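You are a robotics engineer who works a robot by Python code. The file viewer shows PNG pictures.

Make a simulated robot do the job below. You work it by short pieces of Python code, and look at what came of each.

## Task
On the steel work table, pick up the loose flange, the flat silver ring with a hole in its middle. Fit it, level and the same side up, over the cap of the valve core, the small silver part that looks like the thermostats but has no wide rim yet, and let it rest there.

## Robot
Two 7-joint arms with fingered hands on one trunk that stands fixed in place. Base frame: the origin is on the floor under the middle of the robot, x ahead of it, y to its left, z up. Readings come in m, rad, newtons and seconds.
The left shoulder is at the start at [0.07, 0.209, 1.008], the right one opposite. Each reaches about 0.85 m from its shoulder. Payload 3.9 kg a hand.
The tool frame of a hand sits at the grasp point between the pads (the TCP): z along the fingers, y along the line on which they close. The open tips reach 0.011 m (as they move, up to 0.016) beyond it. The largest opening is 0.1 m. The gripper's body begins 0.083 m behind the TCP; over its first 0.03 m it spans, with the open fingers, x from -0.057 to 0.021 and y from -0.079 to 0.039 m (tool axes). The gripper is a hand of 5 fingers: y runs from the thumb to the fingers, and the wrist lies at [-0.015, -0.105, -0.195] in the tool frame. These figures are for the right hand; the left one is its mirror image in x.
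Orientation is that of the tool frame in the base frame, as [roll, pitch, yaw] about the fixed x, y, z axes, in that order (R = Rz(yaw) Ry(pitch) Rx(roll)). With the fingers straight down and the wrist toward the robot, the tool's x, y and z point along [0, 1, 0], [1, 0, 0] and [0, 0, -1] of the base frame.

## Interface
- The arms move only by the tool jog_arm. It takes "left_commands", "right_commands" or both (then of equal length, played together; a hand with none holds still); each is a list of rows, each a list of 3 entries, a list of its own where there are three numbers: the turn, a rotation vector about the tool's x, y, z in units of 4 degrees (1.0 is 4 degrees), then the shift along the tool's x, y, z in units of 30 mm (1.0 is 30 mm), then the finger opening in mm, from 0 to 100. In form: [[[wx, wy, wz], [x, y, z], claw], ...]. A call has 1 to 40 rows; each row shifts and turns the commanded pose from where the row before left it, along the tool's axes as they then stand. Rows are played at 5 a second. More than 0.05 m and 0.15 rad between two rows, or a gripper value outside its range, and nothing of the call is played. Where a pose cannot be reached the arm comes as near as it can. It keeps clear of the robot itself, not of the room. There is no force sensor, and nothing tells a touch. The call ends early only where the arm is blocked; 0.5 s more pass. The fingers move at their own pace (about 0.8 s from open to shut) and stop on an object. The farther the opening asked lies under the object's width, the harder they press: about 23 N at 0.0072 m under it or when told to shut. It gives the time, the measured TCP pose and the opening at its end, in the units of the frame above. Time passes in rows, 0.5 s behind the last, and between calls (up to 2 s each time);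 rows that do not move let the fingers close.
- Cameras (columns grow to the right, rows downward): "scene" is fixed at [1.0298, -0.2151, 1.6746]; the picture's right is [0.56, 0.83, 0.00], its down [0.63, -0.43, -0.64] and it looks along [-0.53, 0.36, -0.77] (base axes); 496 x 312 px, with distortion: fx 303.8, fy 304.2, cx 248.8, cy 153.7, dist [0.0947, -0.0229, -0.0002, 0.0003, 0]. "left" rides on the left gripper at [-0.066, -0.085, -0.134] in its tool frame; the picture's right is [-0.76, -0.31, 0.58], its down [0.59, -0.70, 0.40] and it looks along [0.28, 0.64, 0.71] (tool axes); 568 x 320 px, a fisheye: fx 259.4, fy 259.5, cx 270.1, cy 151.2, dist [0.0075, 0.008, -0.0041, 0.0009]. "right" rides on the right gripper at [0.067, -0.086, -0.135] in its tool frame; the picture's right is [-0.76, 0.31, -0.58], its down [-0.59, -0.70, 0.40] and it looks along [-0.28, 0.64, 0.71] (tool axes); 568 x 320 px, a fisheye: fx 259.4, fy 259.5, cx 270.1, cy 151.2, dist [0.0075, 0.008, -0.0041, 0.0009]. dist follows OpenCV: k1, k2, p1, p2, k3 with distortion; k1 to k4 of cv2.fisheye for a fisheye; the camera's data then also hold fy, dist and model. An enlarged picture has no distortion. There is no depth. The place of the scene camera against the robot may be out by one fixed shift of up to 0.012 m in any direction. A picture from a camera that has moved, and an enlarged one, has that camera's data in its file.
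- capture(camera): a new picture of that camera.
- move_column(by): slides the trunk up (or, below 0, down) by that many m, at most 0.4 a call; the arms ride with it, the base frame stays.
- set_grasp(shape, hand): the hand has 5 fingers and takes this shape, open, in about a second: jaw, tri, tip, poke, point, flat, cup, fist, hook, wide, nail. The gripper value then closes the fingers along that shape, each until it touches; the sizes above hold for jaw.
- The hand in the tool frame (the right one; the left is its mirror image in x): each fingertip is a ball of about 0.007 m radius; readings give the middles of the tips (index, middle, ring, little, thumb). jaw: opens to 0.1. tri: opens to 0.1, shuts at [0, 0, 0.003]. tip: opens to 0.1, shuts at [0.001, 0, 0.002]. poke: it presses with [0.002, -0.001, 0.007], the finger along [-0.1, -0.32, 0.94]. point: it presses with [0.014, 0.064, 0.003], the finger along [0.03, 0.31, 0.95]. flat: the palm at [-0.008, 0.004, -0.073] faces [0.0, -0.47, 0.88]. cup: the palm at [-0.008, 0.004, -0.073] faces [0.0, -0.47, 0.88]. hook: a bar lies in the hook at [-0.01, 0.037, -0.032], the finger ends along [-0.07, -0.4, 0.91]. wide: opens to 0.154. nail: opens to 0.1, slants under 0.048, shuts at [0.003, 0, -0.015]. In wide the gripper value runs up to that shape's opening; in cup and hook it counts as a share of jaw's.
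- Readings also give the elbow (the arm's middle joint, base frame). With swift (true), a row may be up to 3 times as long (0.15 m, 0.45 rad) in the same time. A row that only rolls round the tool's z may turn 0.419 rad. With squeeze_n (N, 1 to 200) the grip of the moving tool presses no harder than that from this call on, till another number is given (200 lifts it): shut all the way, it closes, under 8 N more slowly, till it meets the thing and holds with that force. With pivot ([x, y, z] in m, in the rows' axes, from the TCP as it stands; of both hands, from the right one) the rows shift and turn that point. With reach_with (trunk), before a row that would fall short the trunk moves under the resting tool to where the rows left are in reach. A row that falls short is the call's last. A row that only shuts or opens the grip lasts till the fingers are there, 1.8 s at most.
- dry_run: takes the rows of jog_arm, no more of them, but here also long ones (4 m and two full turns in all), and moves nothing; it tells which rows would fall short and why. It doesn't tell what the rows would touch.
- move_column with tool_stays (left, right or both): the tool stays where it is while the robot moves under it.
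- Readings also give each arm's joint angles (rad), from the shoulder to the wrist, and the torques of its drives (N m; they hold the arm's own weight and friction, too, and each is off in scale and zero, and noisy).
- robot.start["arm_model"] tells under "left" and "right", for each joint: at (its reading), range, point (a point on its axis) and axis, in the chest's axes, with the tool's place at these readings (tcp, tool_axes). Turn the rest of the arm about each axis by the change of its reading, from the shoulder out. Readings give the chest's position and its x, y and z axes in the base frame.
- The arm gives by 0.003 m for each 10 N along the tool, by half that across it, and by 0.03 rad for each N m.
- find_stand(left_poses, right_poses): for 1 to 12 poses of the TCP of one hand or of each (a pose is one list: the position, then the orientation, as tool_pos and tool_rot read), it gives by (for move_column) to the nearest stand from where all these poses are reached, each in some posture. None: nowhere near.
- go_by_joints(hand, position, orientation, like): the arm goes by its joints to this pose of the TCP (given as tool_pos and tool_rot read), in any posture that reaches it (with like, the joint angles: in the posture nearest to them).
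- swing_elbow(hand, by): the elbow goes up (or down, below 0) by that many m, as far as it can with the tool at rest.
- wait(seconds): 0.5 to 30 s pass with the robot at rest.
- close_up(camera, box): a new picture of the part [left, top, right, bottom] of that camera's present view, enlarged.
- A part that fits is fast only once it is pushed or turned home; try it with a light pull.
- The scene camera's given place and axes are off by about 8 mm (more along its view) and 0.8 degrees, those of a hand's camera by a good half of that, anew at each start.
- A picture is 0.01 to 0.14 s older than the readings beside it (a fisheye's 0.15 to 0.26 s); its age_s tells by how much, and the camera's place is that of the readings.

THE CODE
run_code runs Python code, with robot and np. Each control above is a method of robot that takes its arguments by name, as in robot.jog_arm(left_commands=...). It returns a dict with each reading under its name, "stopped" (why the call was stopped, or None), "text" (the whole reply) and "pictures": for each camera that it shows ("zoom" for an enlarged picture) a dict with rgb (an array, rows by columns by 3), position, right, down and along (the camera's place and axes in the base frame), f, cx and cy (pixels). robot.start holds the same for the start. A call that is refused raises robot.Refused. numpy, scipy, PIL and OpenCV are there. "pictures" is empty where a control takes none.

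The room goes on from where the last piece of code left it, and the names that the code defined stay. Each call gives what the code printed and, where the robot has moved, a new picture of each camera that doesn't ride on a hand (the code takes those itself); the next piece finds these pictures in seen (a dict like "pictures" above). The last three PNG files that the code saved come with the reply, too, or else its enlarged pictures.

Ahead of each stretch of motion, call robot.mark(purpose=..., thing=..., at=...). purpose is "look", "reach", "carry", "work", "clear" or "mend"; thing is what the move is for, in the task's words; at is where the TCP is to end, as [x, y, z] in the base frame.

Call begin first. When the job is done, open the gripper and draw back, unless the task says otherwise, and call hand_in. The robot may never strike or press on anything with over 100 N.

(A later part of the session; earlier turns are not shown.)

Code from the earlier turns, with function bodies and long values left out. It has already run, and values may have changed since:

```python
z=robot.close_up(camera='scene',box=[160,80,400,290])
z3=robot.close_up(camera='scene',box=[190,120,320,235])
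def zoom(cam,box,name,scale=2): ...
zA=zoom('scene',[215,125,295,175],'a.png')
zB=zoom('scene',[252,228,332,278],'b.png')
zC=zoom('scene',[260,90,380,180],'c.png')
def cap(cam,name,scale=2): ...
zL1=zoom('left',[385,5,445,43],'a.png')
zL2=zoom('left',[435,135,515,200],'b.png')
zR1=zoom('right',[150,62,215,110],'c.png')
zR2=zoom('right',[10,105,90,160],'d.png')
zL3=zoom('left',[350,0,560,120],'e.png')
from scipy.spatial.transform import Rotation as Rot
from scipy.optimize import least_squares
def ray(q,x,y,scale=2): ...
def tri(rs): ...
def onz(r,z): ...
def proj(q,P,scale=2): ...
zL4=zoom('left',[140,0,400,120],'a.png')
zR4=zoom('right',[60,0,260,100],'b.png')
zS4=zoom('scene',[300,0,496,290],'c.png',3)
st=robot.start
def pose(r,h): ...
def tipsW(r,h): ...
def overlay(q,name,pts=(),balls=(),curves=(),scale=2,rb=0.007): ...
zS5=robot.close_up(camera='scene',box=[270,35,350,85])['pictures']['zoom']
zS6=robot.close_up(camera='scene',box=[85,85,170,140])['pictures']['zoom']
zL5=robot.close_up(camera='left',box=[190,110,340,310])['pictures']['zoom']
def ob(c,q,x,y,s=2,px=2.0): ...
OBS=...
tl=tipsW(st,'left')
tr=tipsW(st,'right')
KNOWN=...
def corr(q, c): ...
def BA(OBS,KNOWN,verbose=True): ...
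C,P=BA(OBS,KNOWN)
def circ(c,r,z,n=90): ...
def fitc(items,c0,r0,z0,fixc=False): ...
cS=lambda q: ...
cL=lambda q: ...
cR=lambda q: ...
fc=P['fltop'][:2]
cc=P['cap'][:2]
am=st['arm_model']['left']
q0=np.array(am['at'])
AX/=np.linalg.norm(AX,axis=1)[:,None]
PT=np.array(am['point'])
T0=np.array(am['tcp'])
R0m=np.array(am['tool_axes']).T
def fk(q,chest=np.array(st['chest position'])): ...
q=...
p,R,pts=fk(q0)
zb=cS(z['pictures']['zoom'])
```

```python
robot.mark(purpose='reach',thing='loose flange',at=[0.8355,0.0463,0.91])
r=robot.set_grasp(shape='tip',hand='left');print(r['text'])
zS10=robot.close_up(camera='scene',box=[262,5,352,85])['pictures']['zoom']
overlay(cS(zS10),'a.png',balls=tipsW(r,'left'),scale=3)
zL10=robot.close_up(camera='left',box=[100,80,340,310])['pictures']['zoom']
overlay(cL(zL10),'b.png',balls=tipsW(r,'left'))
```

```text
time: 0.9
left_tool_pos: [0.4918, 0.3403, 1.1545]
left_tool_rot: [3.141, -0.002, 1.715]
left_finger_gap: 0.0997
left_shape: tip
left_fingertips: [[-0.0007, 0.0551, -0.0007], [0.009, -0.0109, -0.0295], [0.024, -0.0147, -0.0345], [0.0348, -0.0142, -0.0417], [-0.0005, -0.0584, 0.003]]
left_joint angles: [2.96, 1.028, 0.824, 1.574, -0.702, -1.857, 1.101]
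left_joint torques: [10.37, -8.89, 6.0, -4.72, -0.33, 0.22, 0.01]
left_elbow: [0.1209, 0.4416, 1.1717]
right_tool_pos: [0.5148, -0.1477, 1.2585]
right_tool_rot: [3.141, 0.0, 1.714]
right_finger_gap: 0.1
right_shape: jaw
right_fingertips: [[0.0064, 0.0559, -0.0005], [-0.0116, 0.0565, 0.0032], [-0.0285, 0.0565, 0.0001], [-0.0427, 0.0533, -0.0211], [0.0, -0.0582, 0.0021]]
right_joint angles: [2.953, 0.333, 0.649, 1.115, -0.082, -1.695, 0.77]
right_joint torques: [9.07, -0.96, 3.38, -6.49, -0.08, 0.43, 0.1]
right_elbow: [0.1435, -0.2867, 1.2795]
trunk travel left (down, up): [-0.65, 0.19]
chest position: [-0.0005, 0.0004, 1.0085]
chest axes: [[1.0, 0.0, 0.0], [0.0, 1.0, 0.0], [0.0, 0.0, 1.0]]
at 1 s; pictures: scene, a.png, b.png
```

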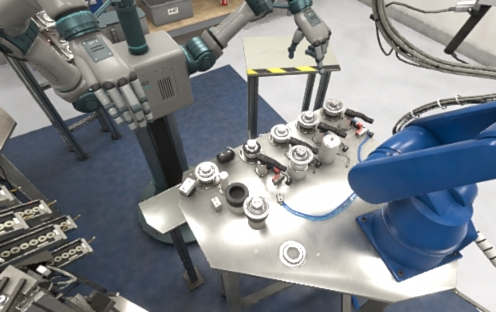

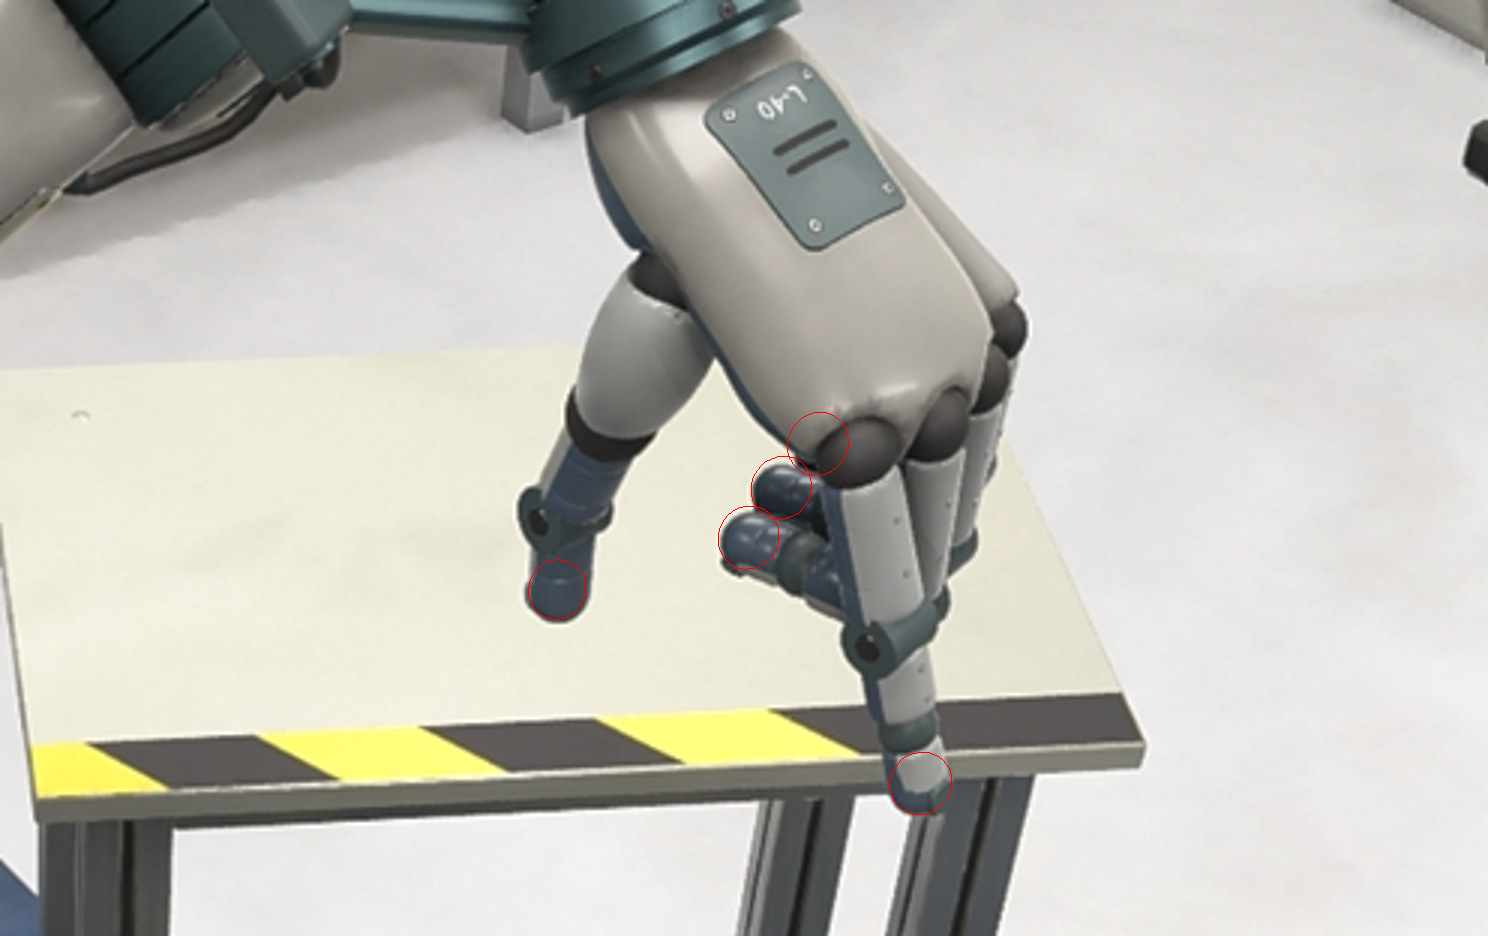

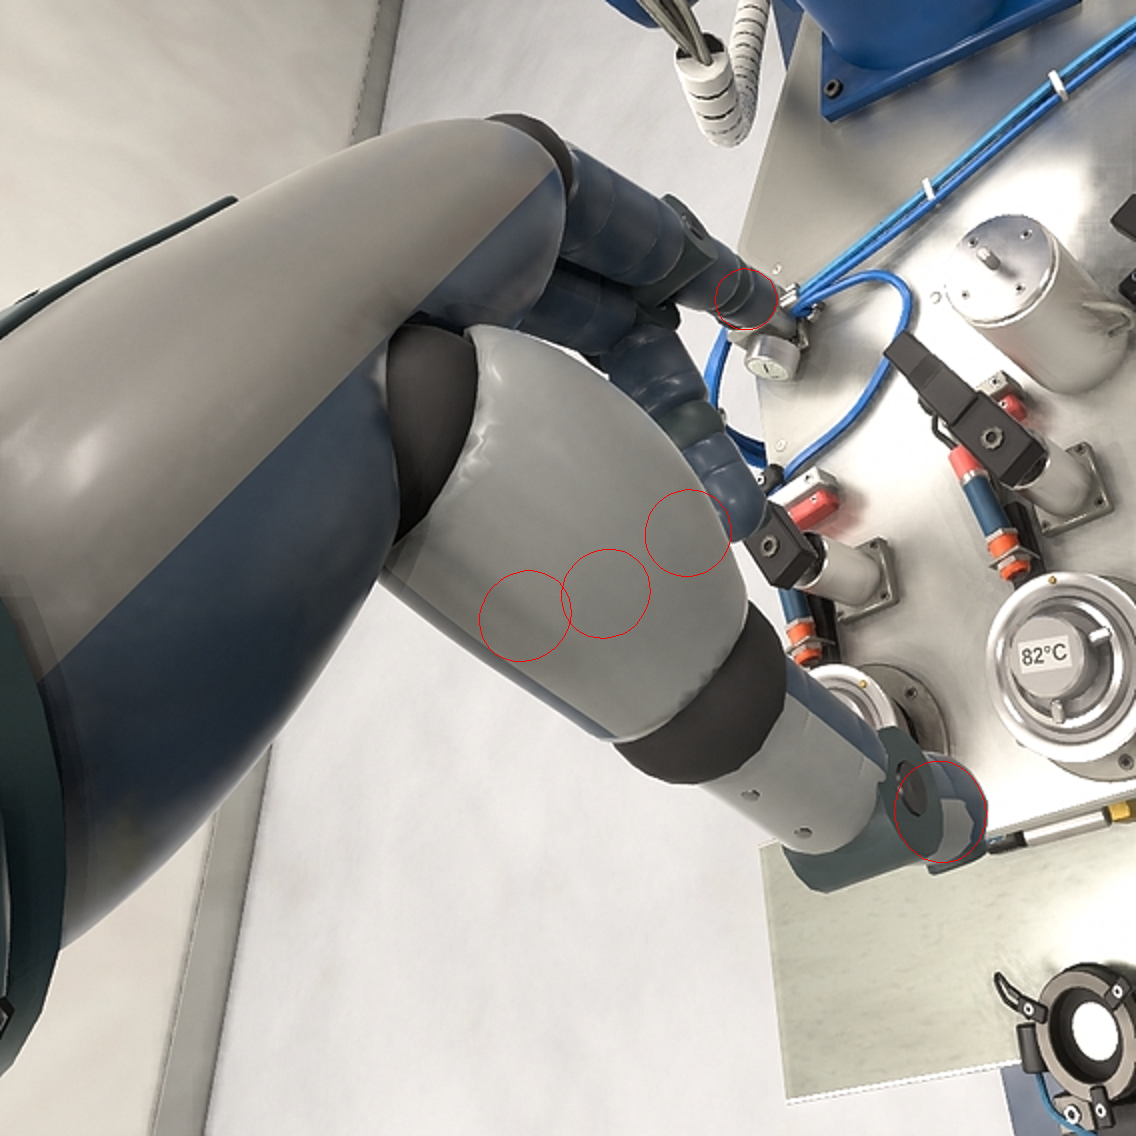

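```python
def Rtool(psi,th,al=0):
    # psi: heading of tool y (deg); th: lean about tool y, index side down; al: pinch line tilt (index higher)
    ps=np.radians(psi)
    y=np.array([np.cos(ps),np.sin(ps),0]);x=np.array([-np.sin(ps),np.cos(ps),0]);z=np.array([0,0,-1.])
    t=np.radians(th)
    x2=np.cos(t)*x+np.sin(t)*np.array([0,0,1.]); z2=np.cos(t)*z+np.sin(t)*x
    R=np.array([x2,y,z2]).T
    return Rot.from_rotvec(np.cross(y,[0,0,1.])*np.radians(al)).as_matrix()@R
FL=np.array([0.8354,0.0463,0.9095]);CORE=np.array([0.5054,0.1454,0.956])
Wt=np.array([0.015,-0.1053,-0.1949]);Ct=np.array([-0.066,-0.085,-0.134])+np.array([-0.28,-0.64,-0.71])*0.012
# obstacles as point clouds
def cyl(c,r,z0,z1):
    o=[circ(c,r,zz,36) for zz in np.linspace(z0,z1,6)]+[circ(c,rr,z1,36) for rr in np.linspace(0,r,4)]
    return np.vstack(o)
def seg(a,b,w):
    a=np.array(a);b=np.array(b);n=np.cross(b-a,[0,0,1]);n/=np.linalg.norm(n)
    return np.array([a+(b-a)*t+n*w*s-[0,0,d] for t in np.linspace(0,1,12) for s in(-1,0,1) for d in (0,0.012)])
OB={'71':np.vstack([cyl((.7111,.0203),.036,.965,.994),cyl((.7111,.0203),.015,.99,1.007),cyl((.7111,.0203),.026,.9,.965)]),
'87':np.vstack([cyl((.6442,.2189),.036,.985,.998),cyl((.6442,.2189),.015,.99,1.011),cyl((.6442,.2189),.029,.9,.985)]),
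'cup':cyl((.6423,.0036),.033,.9,.978),
'clamp':np.vstack([seg((.570,.124,.98),(.656,.162,.975),.012),cyl((.5835,.13),.014,.9,.97)]),
'clamp2':seg((.570,.242,.98),(.65,.29,.975),.012),
'sens':cyl((.645,.15),.022,.9,.925),
'conn':cyl((.692,.1166),.018,.9,.915),
'cable':np.vstack([cyl(c,.008,.9,.911) for c in [(.72,.112),(.746,.118),(.765,.13),(.78,.143),(.8,.17)]]),
'nb':np.vstack([cyl((.505,.262),.036,.9,.943),cyl((.505,.262),.015,.9,.957)]),
'blk':cyl((.48,.064),.025,.9,.937),
'blue':cyl((.87,.24),.065,1.03,1.18)}
HAND=[((.015,-.1053,-.1949),(.015,-.1053,-.1949),.047,'wrist'),((.015,-.085,-.168),(.015,-.062,-.138),.038,'ring'),
((.005,-.045,-.112),(-.003,.012,-.072),.019,'palmI'),((.035,-.045,-.112),(.04,.012,-.08),.019,'palmL'),
((-.003,-.04,-.09),(-.003,-.048,-.05),.017,'thenar'),(tuple(Ct),tuple(Ct),.024,'cam'),(tuple(Ct),(.0,-.075,-.145),.007,'stalk')]
def dseg(Pn,a,b):
    ab=b-a;L=ab@ab;t=np.clip((Pn-a)@ab/L,0,1) if L>0 else np.zeros(len(Pn))
    return np.linalg.norm(Pn-a-t[:,None]*ab,axis=1).min()
def clear(p,R,sh=np.array([.0695,.209,1.0085]),n=4,elbow=None):
    out=[]
    caps=[(p+R@np.array(a),p+R@np.array(b),rr,nm) for a,b,rr,nm in HAND]
    W=p+R@Wt
    caps.append((W,(sh+W)/2+[0,0,0.0] if elbow is None else elbow,.045,'fore'))
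    for a,b,rr,nm in caps:
        for k,v in OB.items(): out.append((round(dseg(v,a,b)-rr,3),nm,k))
    return sorted(out)[:n]
sh=np.array([.0695,.209,1.0085])
for th in (44,47,50):
  for psi in (-66,-70,-74,-78,-82):
    R=Rtool(psi,th);p=FL-R@np.array([-.0005,0,.002]);W=p+R@Wt
    print(th,psi,W,round(np.linalg.norm((W-sh)[:2]),4),p+R@Ct,[(float(a),b,c) for a,b,c in clear(p,R)])
```

```text
44 -66 [0.6778 0.0914 1.0619] 0.6196 [0.6607 0.07   0.9656] [(-0.006, 'ring', '71'), (-0.003, 'palmI', '71'), (0.007, 'thenar', '71'), (0.011, 'cam', '71')]
44 -70 [0.6813 0.1023 1.0619] 0.6211 [0.6628 0.0821 0.9656] [(-0.002, 'ring', '71'), (0.002, 'palmI', '71'), (0.011, 'thenar', '71'), (0.019, 'cam', '71')]
44 -74 [0.6856 0.1129 1.0619] 0.6236 [0.6657 0.0941 0.9656] [(0.003, 'ring', '71'), (0.006, 'palmI', '71'), (0.015, 'thenar', '71'), (0.026, 'fore', 'clamp')]
44 -78 [0.6906 0.1232 1.0619] 0.627 [0.6695 0.1058 0.9656] [(0.009, 'palmI', '71'), (0.009, 'ring', '71'), (0.02, 'thenar', '71'), (0.021, 'cam', 'clamp')]
44 -82 [0.6963 0.1331 1.0619] 0.6314 [0.674  0.1172 0.9656] [(0.012, 'cam', 'clamp'), (0.012, 'palmI', '71'), (0.015, 'ring', '71'), (0.022, 'cam', 'sens')]
47 -66 [0.6707 0.0882 1.0551] 0.6132 [0.6582 0.0689 0.9577] [(-0.013, 'ring', '71'), (-0.007, 'palmI', '71'), (0.004, 'thenar', '71'), (0.01, 'stalk', '71')]
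47 -70 [0.674  0.0996 1.0551] 0.6143 [0.6603 0.0812 0.9577] [(-0.008, 'ring', '71'), (-0.002, 'palmI', '71'), (0.008, 'thenar', '71'), (0.019, 'stalk', '71')]
47 -74 [0.6781 0.1107 1.0551] 0.6165 [0.6631 0.0933 0.9577] [(-0.003, 'ring', '71'), (0.002, 'palmI', '71'), (0.012, 'thenar', '71'), (0.021, 'fore', 'clamp')]
47 -78 [0.683  0.1216 1.0551] 0.6197 [0.6668 0.1052 0.9577] [(0.003, 'ring', '71'), (0.006, 'palmI', '71'), (0.018, 'thenar', '71'), (0.019, 'cam', 'sens')]
47 -82 [0.6886 0.132  1.0551] 0.6239 [0.6713 0.1168 0.9577] [(0.009, 'palmI', '71'), (0.01, 'ring', '71'), (0.012, 'cam', 'clamp'), (0.015, 'cam', 'sens')]
50 -66 [0.6639 0.0852 1.0479] 0.6071 [0.6561 0.0679 0.9496] [(-0.018, 'ring', '71'), (-0.01, 'palmI', '71'), (0.001, 'thenar', '71'), (0.008, 'stalk', '71')]
50 -70 [0.667  0.0971 1.0479] 0.6079 [0.6581 0.0804 0.9496] [(-0.014, 'ring', '71'), (-0.006, 'palmI', '71'), (0.005, 'thenar', '71'), (0.016, 'palmL', '71')]
50 -74 [0.671  0.1087 1.0479] 0.6098 [0.6609 0.0927 0.9496] [(-0.008, 'ring', '71'), (-0.001, 'palmI', '71'), (0.01, 'thenar', '71'), (0.016, 'fore', 'clamp')]
50 -78 [0.6757 0.12   1.0479] 0.6127 [0.6645 0.1047 0.9496] [(-0.001, 'ring', '71'), (0.003, 'palmI', '71'), (0.013, 'cam', 'conn'), (0.013, 'cam', 'sens')]
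50 -82 [0.6812 0.131  1.0479] 0.6167 [0.669  0.1165 0.9496] [(0.006, 'palmI', '71'), (0.006, 'ring', '71'), (0.007, 'cam', 'sens'), (0.011, 'cam', 'conn')]
at 1 s; pictures: none, as the robot has not moved
```

```python
def ballcurve(q,Pc,rb):
    a=Pc-q['position'];D=np.linalg.norm(a);a=a/D;e1=np.cross(a,[0.3,0.2,1]);e1/=np.linalg.norm(e1);e2=np.cross(a,e1)
    t=np.linspace(0,2*np.pi,40)[:,None];return Pc+rb/np.sqrt(max(1e-3,1-(rb/D)**2))*(np.cos(t)*e1+np.sin(t)*e2)
zS11=robot.close_up(camera='scene',box=[235,-10,365,75])['pictures']['zoom']
p,R=pose(r,'left')
for nm,a,b in [('thumbMCP',(610,430),(700,700)),('thumbIP',(565,520),(880,815)),('thumbCMC',(665,275),(430,430)),('idxMCP',(858,452),(520,165)),('idxPIP',(895,635),(675,255))]:
    X,e=tri([ray(cS(zS10),*a,3),ray(cL(zL10),*b)]);print(nm,R.T@(X-p),e)
q=cS(zS11)
overlay(q,'a.png',curves=[ballcurve(q,p+R@np.array(x),rr) for a,b,rr,nm in HAND for x in (a,b)],scale=3)
zR11=robot.close_up(camera='right',box=[-100,-100,100,60])['pictures']['zoom'] if False else None
```

```text
Traceback (most recent call last):
  File "code14", line 5, in <module>
    zS11=robot.close_up(camera='scene',box=[235,-10,365,75])['pictures']['zoom']
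         ~~~~~~~~~~~~~~^^^^^^^^^^^^^^^^^^^^^^^^^^^^^^^^^^^^^
Refused: -10 is not a number from 0 to 312
at 1 s; pictures: none, as the robot has not moved
```

```python
zS11=robot.close_up(camera='scene',box=[230,0,365,80])['pictures']['zoom']
p,R=pose(r,'left')
for nm,a,b in [('thumbMCP',(610,430),(700,700)),('thumbIP',(565,520),(880,815)),('thumbCMC',(665,275),(430,430)),('idxMCP',(858,452),(520,165)),('idxPIP',(895,635),(675,255))]:
    X,e=tri([ray(cS(zS10),*a,3),ray(cL(zL10),*b)]);print(nm,R.T@(X-p),e)
q=cS(zS11)
overlay(q,'a.png',curves=[ballcurve(q,p+R@np.array(x),rr) for a,b,rr,nm in HAND for x in (a,b)],scale=3)
```

```text
thumbMCP [-0.0009 -0.0468 -0.0465] [0.0014, 0.0014]
thumbIP [-0.0001 -0.0593 -0.0153] [0.0005, 0.0005]
thumbCMC [-0.0109 -0.0305 -0.0934] [0.0006, 0.0006]
idxMCP [-0.0111  0.0282 -0.0765] [0.0006, 0.0006]
idxPIP [-0.0055  0.0424 -0.0347] [0.0015, 0.0015]
at 1 s; pictures: a.png
```

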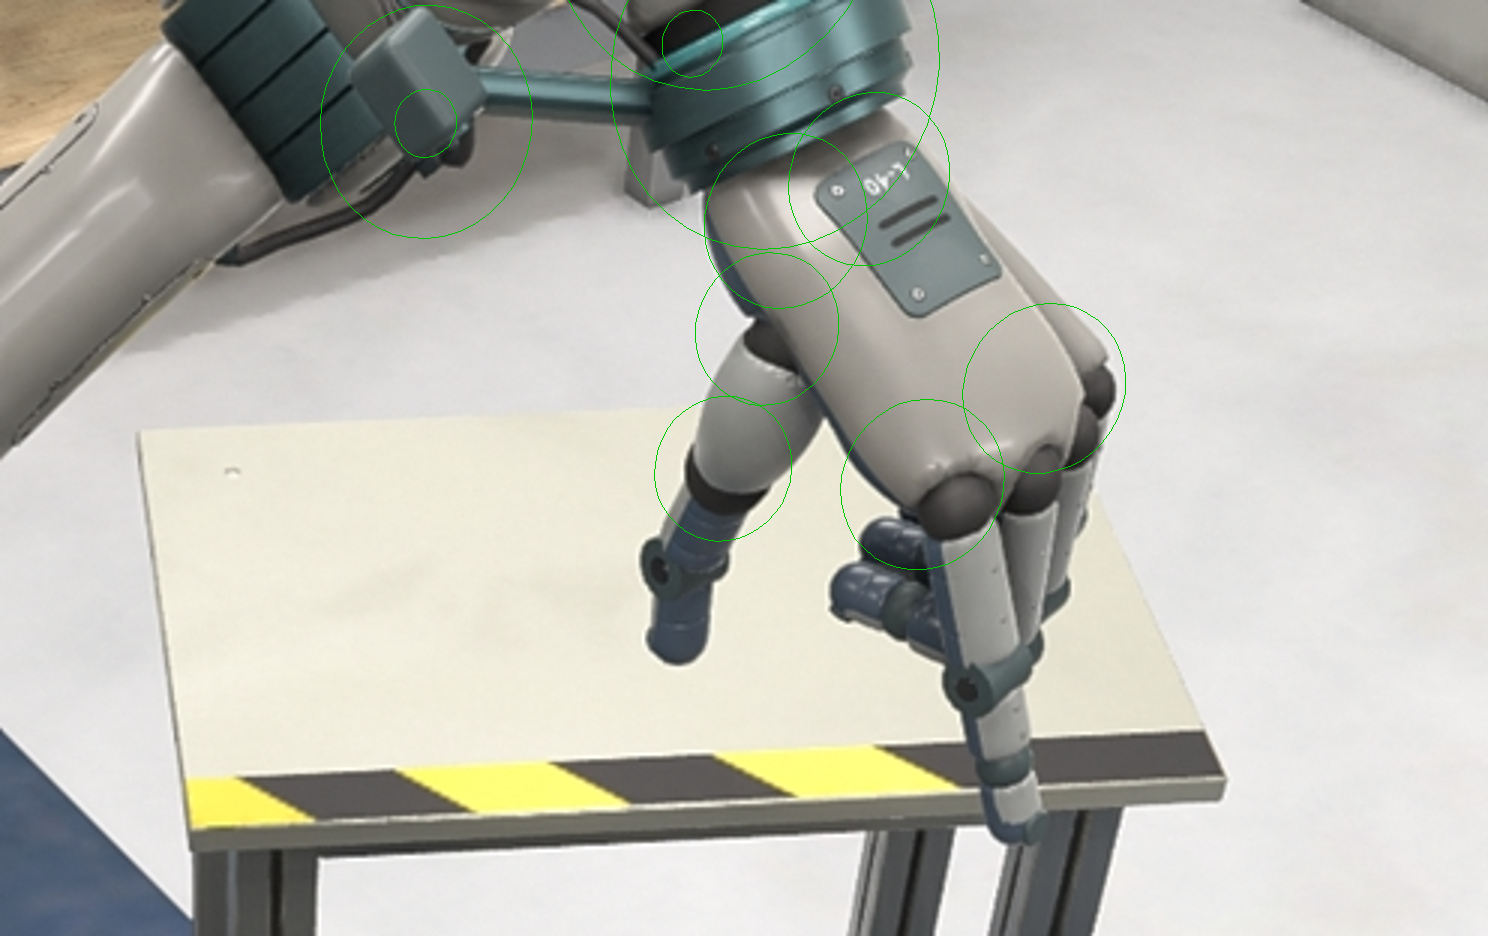

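```python
from scipy.spatial import cKDTree
allP=np.vstack(list(OB.values()));allN=sum([[k]*len(v) for k,v in OB.items()],[]);tree=cKDTree(allP)
ax7=np.array([0,.6,.8])
def handballs(g):
    yi=g/2+.006;yt=-(g/2+.008)
    B=[]
    def cp(a,b,rr,nm,n=5):
        for t in np.linspace(0,1,n): B.append((np.array(a)*(1-t)+np.array(b)*t,rr,nm))
    cp(Wt,Wt,.045,'wrist',1)
    e1=np.array([1,0,0.]);e2=np.cross(ax7,e1)
    for s in (.045,.06,.072):
        for a in np.linspace(0,2*np.pi,16,endpoint=False): B.append((Wt+ax7*s+.025*(np.cos(a)*e1+np.sin(a)*e2),.008,'ring'))
    cp((.003,-.045,-.114),(-.004,.018,-.076),.017,'palmI');cp((.03,-.045,-.114),(.04,.012,-.08),.016,'palmL')
    mcp=np.array([-.001,-.047+(yt+.058)*.45,-.0465]);ip=np.array([0,-.059+(yt+.058)*.8,-.015])
    cp((-.008,-.031,-.09),mcp+[0,0,-.008],.015,'thenar');cp(mcp,ip,.0105,'thumb');cp((0,yt,.003),(0,yt,.003),.007,'ttip',1)
    cp(Ct,Ct+np.array([-0.28,-0.64,-0.71])*0.006,.021,'cam',2);cp(Ct,(0,-.075,-.145),.007,'stalk')
    return np.array([b[0] for b in B]),np.array([b[1] for b in B]),[b[2] for b in B]
def clear2(p,R,g,n=3,shz=1.09):
    X,rr,nm=handballs(g);X=p+X@R.T;W=X[0]
    S=np.array([.0695,.209,shz]);Fa=np.array([W+(S-W)*t for t in np.linspace(.05,.5,8)])
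    X=np.vstack([X,Fa]);rr=np.r_[rr,[.045]*8];nm=nm+['fore']*8
    d,i=tree.query(X);d=d-rr;o=np.argsort(d);out=[];seen_=set()
    for j in o:
        k=(nm[j],allN[i[j]])
        if k not in seen_: seen_.add(k);out.append((round(float(d[j]),3),)+k)
        if len(out)>=n:break
    return out
def wd(p,R): return np.linalg.norm((p+R@Wt-sh)[:2])
res=[]
for g in (.05,.06,.07,.08,.1):
 for th in range(-10,50,5):
  for psi in range(-90,10,4):
    zi=.003-.0037*(g-.05)/.05
    for al in (0,-2,-4,-6):
        R=Rtool(psi,th,al);idx=np.array([FL[0]-.004,FL[1]+.001,.910]);p=idx-R@np.array([0,g/2+.006,zi])
        if (p+R@np.array([0,-(g/2+.008),.003]))[2]<.9095: continue
        if wd(p,R)<.619:
            c=clear2(p,R,g);res.append((c[0][0],g,th,psi,al,round(wd(p,R),3),c))
res.sort(key=lambda x:-x[0])
for x in res[:15]:print(x)
print()
res=[]
for fx in np.arange(.77,.821,.01):
 for fy in np.arange(.04,.111,.01):
  cl=min(np.linalg.norm(OB[k][:,:2]-[fx,fy],axis=1).min() for k in('cable','conn'))-.035
  if cl<.008: continue
  best=None
  for th in range(-10,50,5):
   for psi in range(-90,20,5):
    R=Rtool(psi,th);p=np.array([fx,fy,.9095])-R@np.array([0,0,.003])
    if wd(p,R)<.616:
        c=clear2(p,R,.064)
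        if best is None or c[0][0]>best[0]: best=(c[0][0],round(fx,3),round(fy,3),round(cl,3),th,psi,round(wd(p,R),3),c)
  if best:res.append(best)
res.sort(key=lambda x:-x[0])
for x in res[:25]:print(x)
for th,psi in ((47,-78),(47,-80),(48,-80),(50,-82)):
    R=Rtool(psi,th);p=FL-R@np.array([0,0,.003]);print(th,psi,wd(p,R),clear2(p,R,.064,4,1.05))
```

```text
(0.014, 0.05, 35, -66, 0, np.float64(0.619), [(0.014, 'palmI', '71'), (0.019, 'cam', 'clamp'), (0.021, 'thenar', '71')])
(0.012, 0.06, 40, -70, -6, np.float64(0.617), [(0.012, 'palmI', '71'), (0.012, 'cam', 'clamp'), (0.02, 'thumb', 'cable')])
(0.011, 0.05, 35, -62, 0, np.float64(0.615), [(0.011, 'palmI', '71'), (0.015, 'thenar', '71'), (0.02, 'thumb', 'cable')])
(0.011, 0.06, 35, -62, -2, np.float64(0.616), [(0.011, 'palmI', '71'), (0.015, 'thumb', 'cable'), (0.017, 'thenar', '71')])
(0.011, 0.07, 40, -66, -4, np.float64(0.608), [(0.011, 'palmI', '71'), (0.011, 'ttip', 'cable'), (0.012, 'thumb', 'cable')])
(0.01, 0.05, 35, -62, -2, np.float64(0.619), [(0.01, 'palmI', '71'), (0.014, 'thenar', '71'), (0.022, 'thumb', 'cable')])
(0.01, 0.05, 40, -70, -4, np.float64(0.616), [(0.01, 'palmI', '71'), (0.013, 'cam', 'clamp'), (0.019, 'thenar', '71')])
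(0.01, 0.06, 40, -66, -2, np.float64(0.607), [(0.01, 'palmI', '71'), (0.014, 'cam', 'clamp'), (0.015, 'thumb', 'cable')])
(0.01, 0.07, 35, -66, -2, np.float64(0.618), [(0.01, 'thumb', 'cable'), (0.011, 'ttip', 'cable'), (0.014, 'cam', 'clamp')])
(0.01, 0.07, 35, -62, -4, np.float64(0.617), [(0.01, 'ttip', 'cable'), (0.012, 'thumb', 'cable'), (0.012, 'palmI', '71')])
(0.01, 0.07, 40, -66, -6, np.float64(0.611), [(0.01, 'palmI', '71'), (0.012, 'ttip', 'cable'), (0.015, 'thumb', 'cable')])
(0.009, 0.05, 40, -70, -2, np.float64(0.614), [(0.009, 'cam', 'clamp'), (0.012, 'palmI', '71'), (0.021, 'thenar', '71')])
(0.009, 0.07, 35, -62, -2, np.float64(0.613), [(0.009, 'thumb', 'cable'), (0.01, 'ttip', 'cable'), (0.013, 'palmI', '71')])
(0.009, 0.07, 40, -66, -2, np.float64(0.605), [(0.009, 'cam', 'clamp'), (0.009, 'thumb', 'cable'), (0.011, 'ttip', 'cable')])
(0.008, 0.05, 40, -66, 0, np.float64(0.607), [(0.008, 'palmI', '71'), (0.016, 'thenar', '71'), (0.016, 'cam', 'clamp')])

(0.021, np.float64(0.78), np.float64(0.08), np.float64(0.008), -10, 5, np.float64(0.608), [(0.021, 'thenar', '71'), (0.022, 'thumb', 'cable'), (0.025, 'thumb', '71')])
(0.019, np.float64(0.79), np.float64(0.08), np.float64(0.013), -10, 15, np.float64(0.616), [(0.019, 'thenar', '71'), (0.024, 'thumb', '71'), (0.031, 'ttip', '71')])
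(0.018, np.float64(0.77), np.float64(0.07), np.float64(0.011), -10, -10, np.float64(0.61), [(0.018, 'thenar', '71'), (0.018, 'thumb', 'cable'), (0.022, 'ttip', 'cable')])
(0.018, np.float64(0.78), np.float64(0.07), np.float64(0.016), -10, -5, np.float64(0.615), [(0.018, 'thenar', '71'), (0.022, 'thumb', '71'), (0.024, 'thumb', 'cable')])
(0.012, np.float64(0.82), np.float64(0.08), np.float64(0.031), 35, -55, np.float64(0.615), [(0.012, 'palmI', '71'), (0.014, 'thumb', 'cable'), (0.015, 'thenar', '71')])
(0.011, np.float64(0.81), np.float64(0.08), np.float64(0.024), 30, -50, np.float64(0.616), [(0.011, 'thumb', 'cable'), (0.011, 'palmI', '71'), (0.011, 'thenar', '71')])
(0.01, np.float64(0.82), np.float64(0.09), np.float64(0.023), 35, -55, np.float64(0.614), [(0.01, 'thumb', 'cable'), (0.011, 'ttip', 'cable'), (0.02, 'palmI', '71')])
(0.009, np.float64(0.77), np.float64(0.06), np.float64(0.02), -10, -10, np.float64(0.611), [(0.009, 'thenar', '71'), (0.013, 'thumb', '71'), (0.018, 'ttip', '71')])
(0.008, np.float64(0.8), np.float64(0.08), np.float64(0.018), 25, -45, np.float64(0.615), [(0.008, 'ttip', 'cable'), (0.009, 'thenar', '71'), (0.009, 'thumb', 'cable')])
(0.008, np.float64(0.82), np.float64(0.07), np.float64(0.038), 40, -70, np.float64(0.611), [(0.008, 'palmI', '71'), (0.011, 'cam', 'clamp'), (0.016, 'thenar', '71')])
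(0.006, np.float64(0.78), np.float64(0.06), np.float64(0.024), -10, 0, np.float64(0.613), [(0.006, 'thenar', '71'), (0.011, 'thumb', '71'), (0.016, 'ttip', '71')])
(0.006, np.float64(0.81), np.float64(0.09), np.float64(0.017), 35, -65, np.float64(0.608), [(0.006, 'thumb', 'cable'), (0.006, 'cam', 'clamp'), (0.006, 'ttip', 'cable')])
(0.005, np.float64(0.81), np.float64(0.07), np.float64(0.032), 35, -70, np.float64(0.614), [(0.005, 'palmI', '71'), (0.011, 'cam', 'clamp'), (0.015, 'thumb', 'cable')])
(0.004, np.float64(0.82), np.float64(0.1), np.float64(0.016), 35, -60, np.float64(0.614), [(0.004, 'thumb', 'cable'), (0.007, 'ttip', 'cable'), (0.013, 'cam', 'clamp')])
(0.003, np.float64(0.8), np.float64(0.07), np.float64(0.026), 30, -65, np.float64(0.613), [(0.003, 'palmI', '71'), (0.011, 'thenar', '71'), (0.011, 'thumb', 'cable')])
(0.003, np.float64(0.82), np.float64(0.11), np.float64(0.009), 35, -60, np.float64(0.613), [(0.003, 'thumb', 'cable'), (0.005, 'ttip', 'cable'), (0.005, 'cam', 'clamp')])
(0.002, np.float64(0.8), np.float64(0.09), np.float64(0.01), 25, -35, np.float64(0.615), [(0.002, 'ttip', 'cable'), (0.006, 'thumb', 'cable'), (0.011, 'thenar', '71')])
(0.002, np.float64(0.82), np.float64(0.06), np.float64(0.046), 40, -70, np.float64(0.612), [(0.002, 'palmI', '71'), (0.008, 'thenar', '71'), (0.02, 'cam', 'clamp')])
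(0.001, np.float64(0.79), np.float64(0.07), np.float64(0.022), 25, -60, np.float64(0.613), [(0.001, 'palmI', '71'), (0.008, 'thenar', '71'), (0.009, 'thumb', 'cable')])
(-0.0, np.float64(0.77), np.float64(0.05), np.float64(0.029), -10, -10, np.float64(0.612), [(-0.0, 'thenar', '71'), (0.004, 'thumb', '71'), (0.009, 'ttip', '71')])
(-0.0, np.float64(0.81), np.float64(0.06), np.float64(0.04), 35, -70, np.float64(0.615), [(-0.0, 'palmI', '71'), (0.007, 'thenar', '71'), (0.019, 'cam', 'clamp')])
(-0.0, np.float64(0.81), np.float64(0.1), np.float64(0.009), 30, -45, np.float64(0.613), [(-0.0, 'ttip', 'cable'), (0.004, 'thumb', 'cable'), (0.021, 'cam', 'cup')])
(-0.002, np.float64(0.78), np.float64(0.05), np.float64(0.033), -10, 0, np.float64(0.615), [(-0.002, 'thenar', '71'), (0.003, 'thumb', '71'), (0.009, 'ttip', '71')])
(-0.004, np.float64(0.8), np.float64(0.06), np.float64(0.035), 30, -65, np.float64(0.615), [(-0.004, 'palmI', '71'), (0.002, 'thenar', '71'), (0.019, 'thumb', 'cable')])
(-0.004, np.float64(0.82), np.float64(0.05), np.float64(0.054), 40, -70, np.float64(0.614), [(-0.004, 'palmI', '71'), (0.001, 'thenar', '71'), (0.017, 'ring', '71')])
47 -78 0.6186837851137114 [(0.004, 'palmI', '71'), (0.011, 'thenar', '71'), (0.014, 'ring', '71'), (0.019, 'cam', 'clamp')]
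47 -80 0.6206417717753526 [(0.005, 'palmI', '71'), (0.013, 'thenar', '71'), (0.014, 'cam', 'clamp'), (0.016, 'ring', '71')]
48 -80 0.618234366742158 [(0.004, 'palmI', '71'), (0.012, 'thenar', '71'), (0.014, 'cam', 'clamp'), (0.015, 'ring', '71')]
50 -82 0.6156525253425533 [(0.003, 'palmI', '71'), (0.009, 'cam', 'sens'), (0.013, 'thenar', '71'), (0.016, 'ring', '71')]
at 1 s; pictures: none, as the robot has not moved
```

```python
p,R=pose(r,'left');q=cS(zS10)
def onx(px,xt):
    o,d=ray(q,*px,3);o=R.T@(o-p);d=R.T@d;return o+d*(xt-o[0])/d[0]
for nm,px,xt in [('mMCP',(940,420),.009),('mPIP',(918,608),.010),('mDIP',(797,563),.0095),('mtip',(750,540),.009),('mnail',(735,570),.009),('rMCP',(983,375),.028),('rPIP',(945,548),.027),('rtip',(785,490),.024),('lMCP',(1000,325),.046),('lPIP',(972,468),.041)]:
    print(nm,onx(px,xt))
hb0=handballs
CURL=[[(.009,.028,-.078),(.010,.030,-.032),(.0095,.004,-.028),(.009,-.011,-.0295)],[(.028,.024,-.08),(.027,.025,-.037),(.025,.001,-.033),(.024,-.0147,-.0345)],[(.046,.018,-.083),(.041,.018,-.045),(.037,-.001,-.041),(.0348,-.0142,-.0417)]]
def handballs(g):
    X,rr,nm=hb0(g);Y=[];r2=[]
    for f in CURL:
        for (a,b),(ra,rb) in zip(zip(f[:-1],f[1:]),((.01,.011),(.011,.008),(.008,.008))):
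            for t in np.linspace(0,1,4): Y.append(np.array(a)*(1-t)+np.array(b)*t);r2.append(ra*(1-t)+rb*t)
    return np.vstack([X,Y]),np.r_[rr,r2],nm+['curl']*len(Y)
for th in (-36,-38,-40,-42,-45):
  for psi in (30,26,22,18,14,10):
    R=Rtool(psi,th);pp=FL-R@np.array([0,0,.003]);X,rr,nm=handballs(.06);Xw=pp+X@R.T
    m=np.array([n in('curl','palmL') for n in nm])
    ax=np.maximum(np.linalg.norm(Xw[m,:2]-FL[:2],axis=1)-.015,0);dz=np.maximum(Xw[m,2]-.923,0)
    print(th,psi,round(wd(pp,R),4),'Wz',round((pp+R@Wt)[2],3),'table',round((Xw[m,2]-rr[m]).min()-.9,4),'cap',round((np.hypot(ax,dz)-rr[m]).min(),4),clear2(pp,R,.064,4,1.06))
```

```text
mMCP [ 0.009   0.0344 -0.0794]
mPIP [ 0.01    0.0379 -0.0339]
mDIP [ 0.0095  0.0035 -0.0294]
mtip [ 0.009  -0.0104 -0.0291]
mnail [ 0.009  -0.0133 -0.0198]
rMCP [ 0.028   0.0306 -0.081 ]
rPIP [ 0.027   0.0309 -0.0387]
rtip [ 0.024  -0.0136 -0.0345]
lMCP [ 0.046   0.0209 -0.0819]
lPIP [ 0.041   0.0246 -0.0504]
-36 30 0.6193 Wz 1.061 table 0.0132 cap 0.0047 [(0.017, 'ring', '71'), (0.03, 'palmI', '71'), (0.032, 'thenar', '71'), (0.033, 'curl', 'cable')]
-36 26 0.622 Wz 1.061 table 0.0132 cap 0.0047 [(0.023, 'ring', '71'), (0.034, 'thenar', '71'), (0.034, 'palmL', 'cable'), (0.035, 'curl', 'cable')]
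-36 22 0.6257 Wz 1.061 table 0.0132 cap 0.0047 [(0.031, 'ring', '71'), (0.036, 'fore', '87'), (0.036, 'fore', 'clamp'), (0.036, 'thenar', '71')]
-36 18 0.6303 Wz 1.061 table 0.0132 cap 0.0047 [(0.03, 'fore', '87'), (0.037, 'fore', 'clamp'), (0.038, 'ring', '71'), (0.039, 'thenar', '71')]
-36 14 0.6358 Wz 1.061 table 0.0132 cap 0.0047 [(0.025, 'fore', '87'), (0.04, 'wrist', '87'), (0.041, 'fore', 'clamp'), (0.041, 'curl', 'cable')]
-36 10 0.6422 Wz 1.061 table 0.0132 cap 0.0047 [(0.021, 'fore', '87'), (0.039, 'wrist', '87'), (0.042, 'curl', 'cable'), (0.043, 'fore', 'clamp')]
-38 30 0.616 Wz 1.056 table 0.0111 cap 0.0049 [(0.018, 'ring', '71'), (0.03, 'palmL', 'cable'), (0.03, 'curl', 'cable'), (0.031, 'palmI', '71')]
-38 26 0.6191 Wz 1.056 table 0.0111 cap 0.0049 [(0.025, 'ring', '71'), (0.031, 'palmL', 'cable'), (0.032, 'fore', 'clamp'), (0.033, 'curl', 'cable')]
-38 22 0.6231 Wz 1.056 table 0.0111 cap 0.0049 [(0.031, 'fore', '87'), (0.032, 'ring', '71'), (0.033, 'fore', 'clamp'), (0.034, 'palmL', 'cable')]
-38 18 0.6282 Wz 1.056 table 0.0111 cap 0.0049 [(0.025, 'fore', '87'), (0.034, 'fore', 'clamp'), (0.036, 'wrist', '87'), (0.037, 'palmL', 'cable')]
-38 14 0.6341 Wz 1.056 table 0.0111 cap 0.0049 [(0.02, 'fore', '87'), (0.034, 'wrist', '87'), (0.039, 'palmL', 'cable'), (0.04, 'fore', 'clamp')]
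-38 10 0.6409 Wz 1.056 table 0.0111 cap 0.0049 [(0.015, 'fore', '87'), (0.033, 'wrist', '87'), (0.041, 'curl', 'cable'), (0.041, 'fore', 'clamp')]
-40 30 0.6128 Wz 1.051 table 0.0089 cap 0.0052 [(0.019, 'ring', '71'), (0.026, 'palmL', 'cable'), (0.027, 'curl', 'cable'), (0.028, 'fore', 'clamp')]
-40 26 0.6162 Wz 1.051 table 0.0089 cap 0.0052 [(0.026, 'ring', '71'), (0.028, 'fore', 'clamp'), (0.028, 'palmL', 'cable'), (0.031, 'curl', 'cable')]
-40 22 0.6207 Wz 1.051 table 0.0089 cap 0.0052 [(0.025, 'fore', '87'), (0.029, 'fore', 'clamp'), (0.031, 'palmL', 'cable'), (0.033, 'wrist', '87')]
-40 18 0.6261 Wz 1.051 table 0.0089 cap 0.0052 [(0.019, 'fore', '87'), (0.03, 'wrist', '87'), (0.03, 'fore', 'clamp'), (0.034, 'palmL', 'cable')]
-40 14 0.6324 Wz 1.051 table 0.0089 cap 0.0052 [(0.014, 'fore', '87'), (0.027, 'wrist', '87'), (0.036, 'palmL', 'cable'), (0.038, 'fore', 'clamp')]
-40 10 0.6397 Wz 1.051 table 0.0089 cap 0.0052 [(0.009, 'fore', '87'), (0.027, 'wrist', '87'), (0.039, 'palmL', 'cable'), (0.04, 'fore', 'clamp')]
-42 30 0.6098 Wz 1.047 table 0.0067 cap 0.0055 [(0.02, 'ring', '71'), (0.023, 'palmL', 'cable'), (0.024, 'fore', 'clamp'), (0.025, 'curl', 'cable')]
-42 26 0.6135 Wz 1.047 table 0.0067 cap 0.0055 [(0.025, 'fore', 'clamp'), (0.025, 'fore', '87'), (0.025, 'palmL', 'cable'), (0.028, 'ring', '71')]
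-42 22 0.6184 Wz 1.047 table 0.0067 cap 0.0055 [(0.018, 'fore', '87'), (0.026, 'fore', 'clamp'), (0.026, 'wrist', '87'), (0.028, 'palmL', 'cable')]
-42 18 0.6242 Wz 1.047 table 0.0067 cap 0.0055 [(0.014, 'fore', '87'), (0.023, 'wrist', '87'), (0.03, 'palmL', 'cable'), (0.034, 'curl', 'cable')]
-42 14 0.6309 Wz 1.047 table 0.0067 cap 0.0055 [(0.009, 'fore', '87'), (0.021, 'wrist', '87'), (0.033, 'palmL', 'cable'), (0.036, 'fore', 'clamp')]
-42 10 0.6385 Wz 1.047 table 0.0067 cap 0.0055 [(0.003, 'fore', '87'), (0.02, 'wrist', '87'), (0.036, 'palmL', 'cable'), (0.039, 'curl', 'cable')]
-45 30 0.6054 Wz 1.039 table 0.0034 cap 0.006 [(0.018, 'fore', 'clamp'), (0.019, 'palmL', 'cable'), (0.021, 'curl', 'cable'), (0.023, 'ring', '71')]
-45 26 0.6097 Wz 1.039 table 0.0034 cap 0.006 [(0.016, 'fore', '87'), (0.019, 'fore', 'clamp'), (0.021, 'palmL', 'cable'), (0.022, 'wrist', '87')]
-45 22 0.6151 Wz 1.039 table 0.0034 cap 0.006 [(0.009, 'fore', '87'), (0.016, 'wrist', '87'), (0.021, 'fore', 'clamp'), (0.024, 'palmL', 'cable')]
-45 18 0.6214 Wz 1.039 table 0.0034 cap 0.006 [(0.004, 'fore', '87'), (0.012, 'wrist', '87'), (0.025, 'palmL', 'cable'), (0.03, 'curl', 'cable')]
-45 14 0.6287 Wz 1.039 table 0.0034 cap 0.006 [(0.001, 'fore', '87'), (0.011, 'wrist', '87'), (0.028, 'palmL', 'cable'), (0.033, 'curl', 'cable')]
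-45 10 0.6369 Wz 1.039 table 0.0034 cap 0.006 [(-0.005, 'fore', '87'), (0.011, 'wrist', '87'), (0.031, 'palmL', 'cable'), (0.037, 'curl', 'cable')]
at 1 s; pictures: none, as the robot has not moved
```

```python
from scipy.spatial.transform import Slerp
def rows_from(p,R,path):
    rows=[]
    for p2,R2,g in path:
        w=Rot.from_matrix(R.T@R2).as_rotvec()/np.radians(4); d=R.T@(p2-p)/0.03
        rows.append([[round(float(v),4) for v in w],[round(float(v),4) for v in d],round(float(g),1)]);p,R=p2,R2
    return rows
def bez(ctrl,t):
    c=[np.array(x,float) for x in ctrl]
    while len(c)>1:c=[(1-t)*a+t*b for a,b in zip(c[:-1],c[1:])]
    return c[0]
def mkpath(ctrl,Ra,Rb,ga,gb,n,rfrac=1.0):
    sl=Slerp([0,1],Rot.from_matrix([Ra,Rb]));out=[]
    for i in range(1,n+1):
        u=i/n;s=0.5-0.5*np.cos(np.pi*u);ur=min(1,u/rfrac);sr=0.5-0.5*np.cos(np.pi*ur)
        out.append((bez(ctrl,s),sl(sr).as_matrix(),ga+(gb-ga)*sr))
    return out
TH,PSI=-39,27
Rg=Rtool(PSI,TH);pg=FL-Rg@np.array([-.0005,-.001,.003])
ph=pg+np.array([-.008,.002,.035])
p,R=pose(r,'left')
path=mkpath([p,[.66,.18,1.16],[.80,.06,1.07],ph],R,Rg,100,60,22,0.8)
for pp,RR,g in path: print(pp,round(np.linalg.norm(pp+RR@Wt-sh),3),round(np.linalg.norm(pp+RR@Wt-sh-[0,0,.07]),3),clear2(pp,RR,g/1000,2,1.0085), round(tree.query(pp)[0],3))
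rows=rows_from(p,R,path+[(pg,Rg,60)])
d=robot.dry_run(left_commands=rows);print(d['text'])
e=Rot.from_matrix(Rg).as_euler('xyz')
print(robot.find_stand(left_poses=[list(pg)+list(e),list(ph)+list(e),list(pg+[0,0,.04])+list(e)])['text'])
```

```text
[0.4944 0.3379 1.1546] 0.484 0.437 [(0.204, 'ttip', 'nb'), (0.217, 'thumb', 'nb')] 0.206
[0.502  0.3306 1.1547] 0.486 0.44 [(0.2, 'ttip', 'nb'), (0.213, 'thumb', 'nb')] 0.201
[0.5144 0.3188 1.1547] 0.491 0.446 [(0.194, 'ttip', 'nb'), (0.208, 'thumb', 'nb')] 0.193
[0.5313 0.3029 1.154 ] 0.497 0.453 [(0.188, 'ttip', 'nb'), (0.2, 'curl', '87')] 0.184
[0.552  0.2835 1.1524] 0.505 0.462 [(0.175, 'ttip', 'clamp2'), (0.184, 'curl', '87')] 0.172
[0.5759 0.2613 1.1491] 0.514 0.472 [(0.163, 'ttip', 'clamp2'), (0.169, 'curl', '87')] 0.153
[0.6022 0.2371 1.1439] 0.524 0.484 [(0.143, 'ttip', '87'), (0.154, 'curl', '87')] 0.136
[0.63   0.2118 1.1364] 0.534 0.497 [(0.124, 'ttip', '87'), (0.138, 'thumb', '87')] 0.125
[0.6582 0.1865 1.1263] 0.544 0.51 [(0.112, 'ttip', '87'), (0.116, 'curl', 'blue')] 0.117
[0.686  0.1619 1.1138] 0.555 0.524 [(0.095, 'curl', 'blue'), (0.102, 'palmI', 'blue')] 0.117
[0.7124 0.1389 1.0989] 0.565 0.537 [(0.079, 'curl', 'blue'), (0.086, 'palmI', 'blue')] 0.122
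[0.7367 0.1182 1.082 ] 0.574 0.55 [(0.069, 'curl', 'blue'), (0.074, 'palmI', 'blue')] 0.11
[0.7582 0.1003 1.0637] 0.583 0.562 [(0.061, 'curl', 'blue'), (0.065, 'ttip', '71')] 0.09
[0.7766 0.0855 1.0447] 0.59 0.572 [(0.045, 'ttip', '71'), (0.055, 'thumb', '71')] 0.076
[0.7917 0.0738 1.0256] 0.597 0.581 [(0.029, 'ttip', '71'), (0.037, 'thumb', '71')] 0.068
[0.8035 0.0651 1.0071] 0.602 0.589 [(0.023, 'ttip', '71'), (0.024, 'thumb', '71')] 0.068
[0.8124 0.059  0.9901] 0.606 0.596 [(0.02, 'thumb', '71'), (0.028, 'ttip', '71')] 0.072
[0.8187 0.055  0.9753] 0.61 0.601 [(0.023, 'thumb', '71'), (0.031, 'thenar', '71')] 0.077
[0.8229 0.0527 0.963 ] 0.612 0.605 [(0.026, 'thumb', '71'), (0.028, 'thenar', '71')] 0.081
[0.8255 0.0515 0.954 ] 0.614 0.607 [(0.028, 'thenar', '71'), (0.028, 'thumb', '71')] 0.083
[0.8268 0.0509 0.9484] 0.614 0.609 [(0.029, 'thenar', '71'), (0.03, 'thumb', '71')] 0.086
[0.8273 0.0508 0.9465] 0.614 0.609 [(0.029, 'thenar', '71'), (0.03, 'thumb', '71')] 0.086
every row is in reach
left fingertips at the last pose, as now bent (base frame): [[0.886, 0.073, 0.914], [0.815, 0.067, 0.931], [0.804, 0.078, 0.925], [0.799, 0.09, 0.924], [0.785, 0.021, 0.911]]
by: None
at 1 s; pictures: scene
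```

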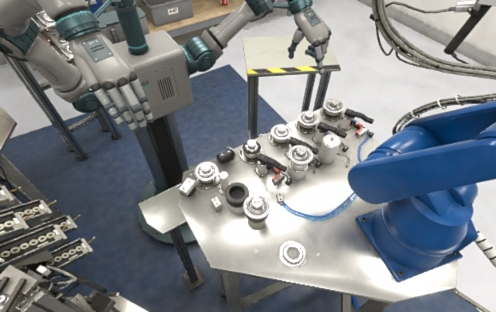

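```python
for e_ in [2.0,2.2,2.4,2.51]:
    q_=q0.copy();q_[3]=e_;pts=fk(q_)[2];print(e_,np.linalg.norm(pts[5]-pts[1]))
for psi in (10,15,20,27,35):
    Rp=Rtool(psi,TH);pp=np.array([CORE[0],CORE[1],.9425])-Rp@np.array([-.0005,-.001,.003])
    print(psi,round(np.linalg.norm(pp+Rp@Wt-sh),3),clear2(pp,Rp,.06,4,1.0085))
print(clear2(pg,Rg,.06,5,1.0085))
ph=pg+np.array([-.004,.001,.03])
path=mkpath([p,[.68,.19,1.17],[.83,.07,1.08],ph],R,Rg,100,58,20,0.75)
for pp,RR,g in path[8:]: print(pp,round(np.linalg.norm(pp+RR@Wt-sh),3),clear2(pp,RR,g/1000,2,1.0085))
Rp=Rtool(22,TH);pp=np.array([CORE[0],CORE[1],.9425])-Rp@np.array([-.0005,-.001,.003])
rows=rows_from(p,R,path+[(pg,Rg,58),(ph,Rg,58),(np.array([.8,.07,1.03]),Rg,58),(pp+[0,0,.1],Rp,58),(pp,Rp,58)])
d=robot.dry_run(left_commands=rows);print(d['text'])
```

```text
2.0 0.38975144390197003
2.2 0.33913283216855106
2.4 0.2853691696908358
2.51 0.25470760928666014
10 0.323 [(0.009, 'curl', 'nb'), (0.014, 'palmL', 'nb'), (0.045, 'ttip', 'blk'), (0.054, 'palmI', 'nb')]
15 0.313 [(0.008, 'curl', 'nb'), (0.015, 'palmL', 'nb'), (0.041, 'ttip', 'blk'), (0.051, 'thumb', 'blk')]
20 0.303 [(0.008, 'curl', 'nb'), (0.017, 'palmL', 'nb'), (0.038, 'ttip', 'blk'), (0.048, 'thumb', 'blk')]
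27 0.292 [(0.009, 'curl', 'nb'), (0.022, 'palmL', 'nb'), (0.034, 'ttip', 'blk'), (0.043, 'thumb', 'blk')]
35 0.283 [(0.014, 'curl', 'nb'), (0.027, 'palmL', 'nb'), (0.029, 'ttip', 'blk'), (0.037, 'thumb', 'blk')]
[(0.021, 'fore', 'clamp'), (0.024, 'ring', '71'), (0.029, 'palmL', 'cable'), (0.031, 'curl', 'cable'), (0.036, 'thenar', '71')]
[0.7013 0.1715 1.1221] 0.569 [(0.078, 'curl', 'blue'), (0.087, 'palmI', 'blue')]
[0.7316 0.1463 1.1058] 0.581 [(0.059, 'curl', 'blue'), (0.065, 'palmI', 'blue')]
[0.7586 0.1234 1.0866] 0.591 [(0.048, 'curl', 'blue'), (0.052, 'palmI', 'blue')]
[0.7812 0.1036 1.0653] 0.6 [(0.041, 'curl', 'blue'), (0.047, 'palmL', 'blue')]
[0.7992 0.0872 1.0429] 0.607 [(0.038, 'curl', 'blue'), (0.041, 'palmL', 'blue')]
[0.8125 0.0744 1.0205] 0.612 [(0.039, 'curl', 'blue'), (0.04, 'palmL', 'blue')]
[0.8215 0.0649 0.9991] 0.616 [(0.033, 'thumb', '71'), (0.04, 'ttip', '71')]
[0.8269 0.0582 0.9798] 0.618 [(0.032, 'thumb', '71'), (0.041, 'thenar', '71')]
[0.8297 0.054  0.9637] 0.619 [(0.034, 'thumb', '71'), (0.035, 'thenar', '71')]
[0.8309 0.0514 0.9516] 0.619 [(0.033, 'thenar', '71'), (0.034, 'thumb', '71')]
[0.8312 0.0502 0.9441] 0.618 [(0.032, 'thenar', '71'), (0.034, 'thumb', '71')]
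[0.8313 0.0498 0.9415] 0.618 [(0.032, 'thenar', '71'), (0.035, 'thumb', '71')]
every row is in reach
left fingertips at the last pose, as now bent (base frame): [[0.557, 0.168, 0.947], [0.486, 0.168, 0.964], [0.477, 0.18, 0.958], [0.473, 0.193, 0.957], [0.453, 0.125, 0.944]]
at 1 s; pictures: scene
```

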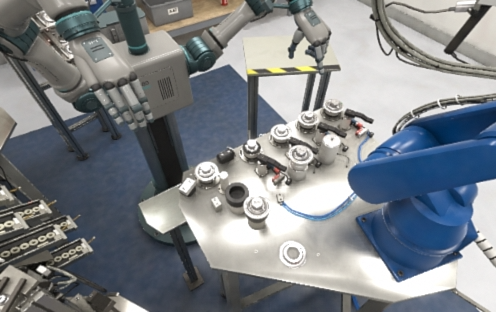

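```python
ph=pg+np.array([-.005,.002,.03])
path=mkpath([p,[.68,.18,1.17],[.825,.06,1.085],ph],R,Rg,100,58,20,0.75)
print(min(clear2(a,b,g/1000,1,1.0085)[0] for a,b,g in path))
robot.mark(purpose='reach',thing='loose flange',at=[float(v) for v in pg])
r1=robot.jog_arm(left_commands=rows_from(p,R,path));print(r1['text'])
p1,R1=pose(r1,'left');print('err',p1-ph,Rot.from_matrix(R1@Rg.T).as_rotvec());print(tipsW(r1,'left'))
L1=cap('left','l.png')
```

```text
(0.03, 'thumb', '71')
time: 5.4
left_tool_pos: [0.8316, 0.0513, 0.9423]
left_tool_rot: [3.141, 0.683, 2.044]
left_finger_gap: 0.0539
left_shape: tip
left_fingertips: [[-0.0012, 0.0361, 0.0031], [0.0097, -0.0117, -0.0326], [0.0231, -0.0168, -0.0408], [0.0339, -0.0159, -0.0489], [0.0002, -0.0374, 0.002]]
left_joint angles: [1.847, 0.131, 1.065, 0.571, -1.007, -0.784, 1.363]
left_joint torques: [25.42, -0.04, 3.63, -5.6, -0.18, 0.57, 0.01]
left_elbow: [0.3496, 0.2202, 1.0709]
right_tool_pos: [0.5148, -0.1476, 1.2584]
right_tool_rot: [3.141, 0.0, 1.714]
right_finger_gap: 0.1
right_shape: jaw
right_fingertips: [[0.0064, 0.0559, -0.0005], [-0.0116, 0.0565, 0.0032], [-0.0285, 0.0565, 0.0001], [-0.0427, 0.0533, -0.0211], [0.0, -0.0582, 0.0021]]
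right_joint angles: [2.951, 0.332, 0.651, 1.108, -0.079, -1.7, 0.771]
right_joint torques: [9.24, -0.7, 3.44, -6.66, -0.12, 0.41, 0.1]
right_elbow: [0.1452, -0.2838, 1.2756]
left joints allow a turn about the tool's z of: [0.873, -0.175]
trunk travel left (down, up): [-0.65, 0.19]
chest position: [-0.0005, -0.0006, 1.0058]
chest axes: [[1.0, 0.0, 0.0], [0.0, 1.0, -0.0001], [0.0, 0.0001, 1.0]]
err [0.0013 0.0005 0.0008] [-0.0019 -0.0015  0.0023]
[[0.865  0.0652 0.9407]
 [0.8084 0.071  0.9615]
 [0.7967 0.0825 0.9594]
 [0.7914 0.0949 0.9588]
 [0.7988 0.0333 0.9406]]
l.png {'position': array([0.7389, 0.0419, 1.0882]), 'right': array([ 0.1587, -0.9868,  0.0302]), 'down': array([-0.7194, -0.1365, -0.6809]), 'along': array([ 0.6761,  0.0863, -0.7317]), 'f': 259.4, 'cx': 270.1, 'cy': 151.2, 'fy': 259.5, 'dist': array([ 0.0075,  0.008 , -0.0041,  0.0009]), 'model': 'fisheye', 'age_s': 0.229}
at 5 s; pictures: scene, l.png
```

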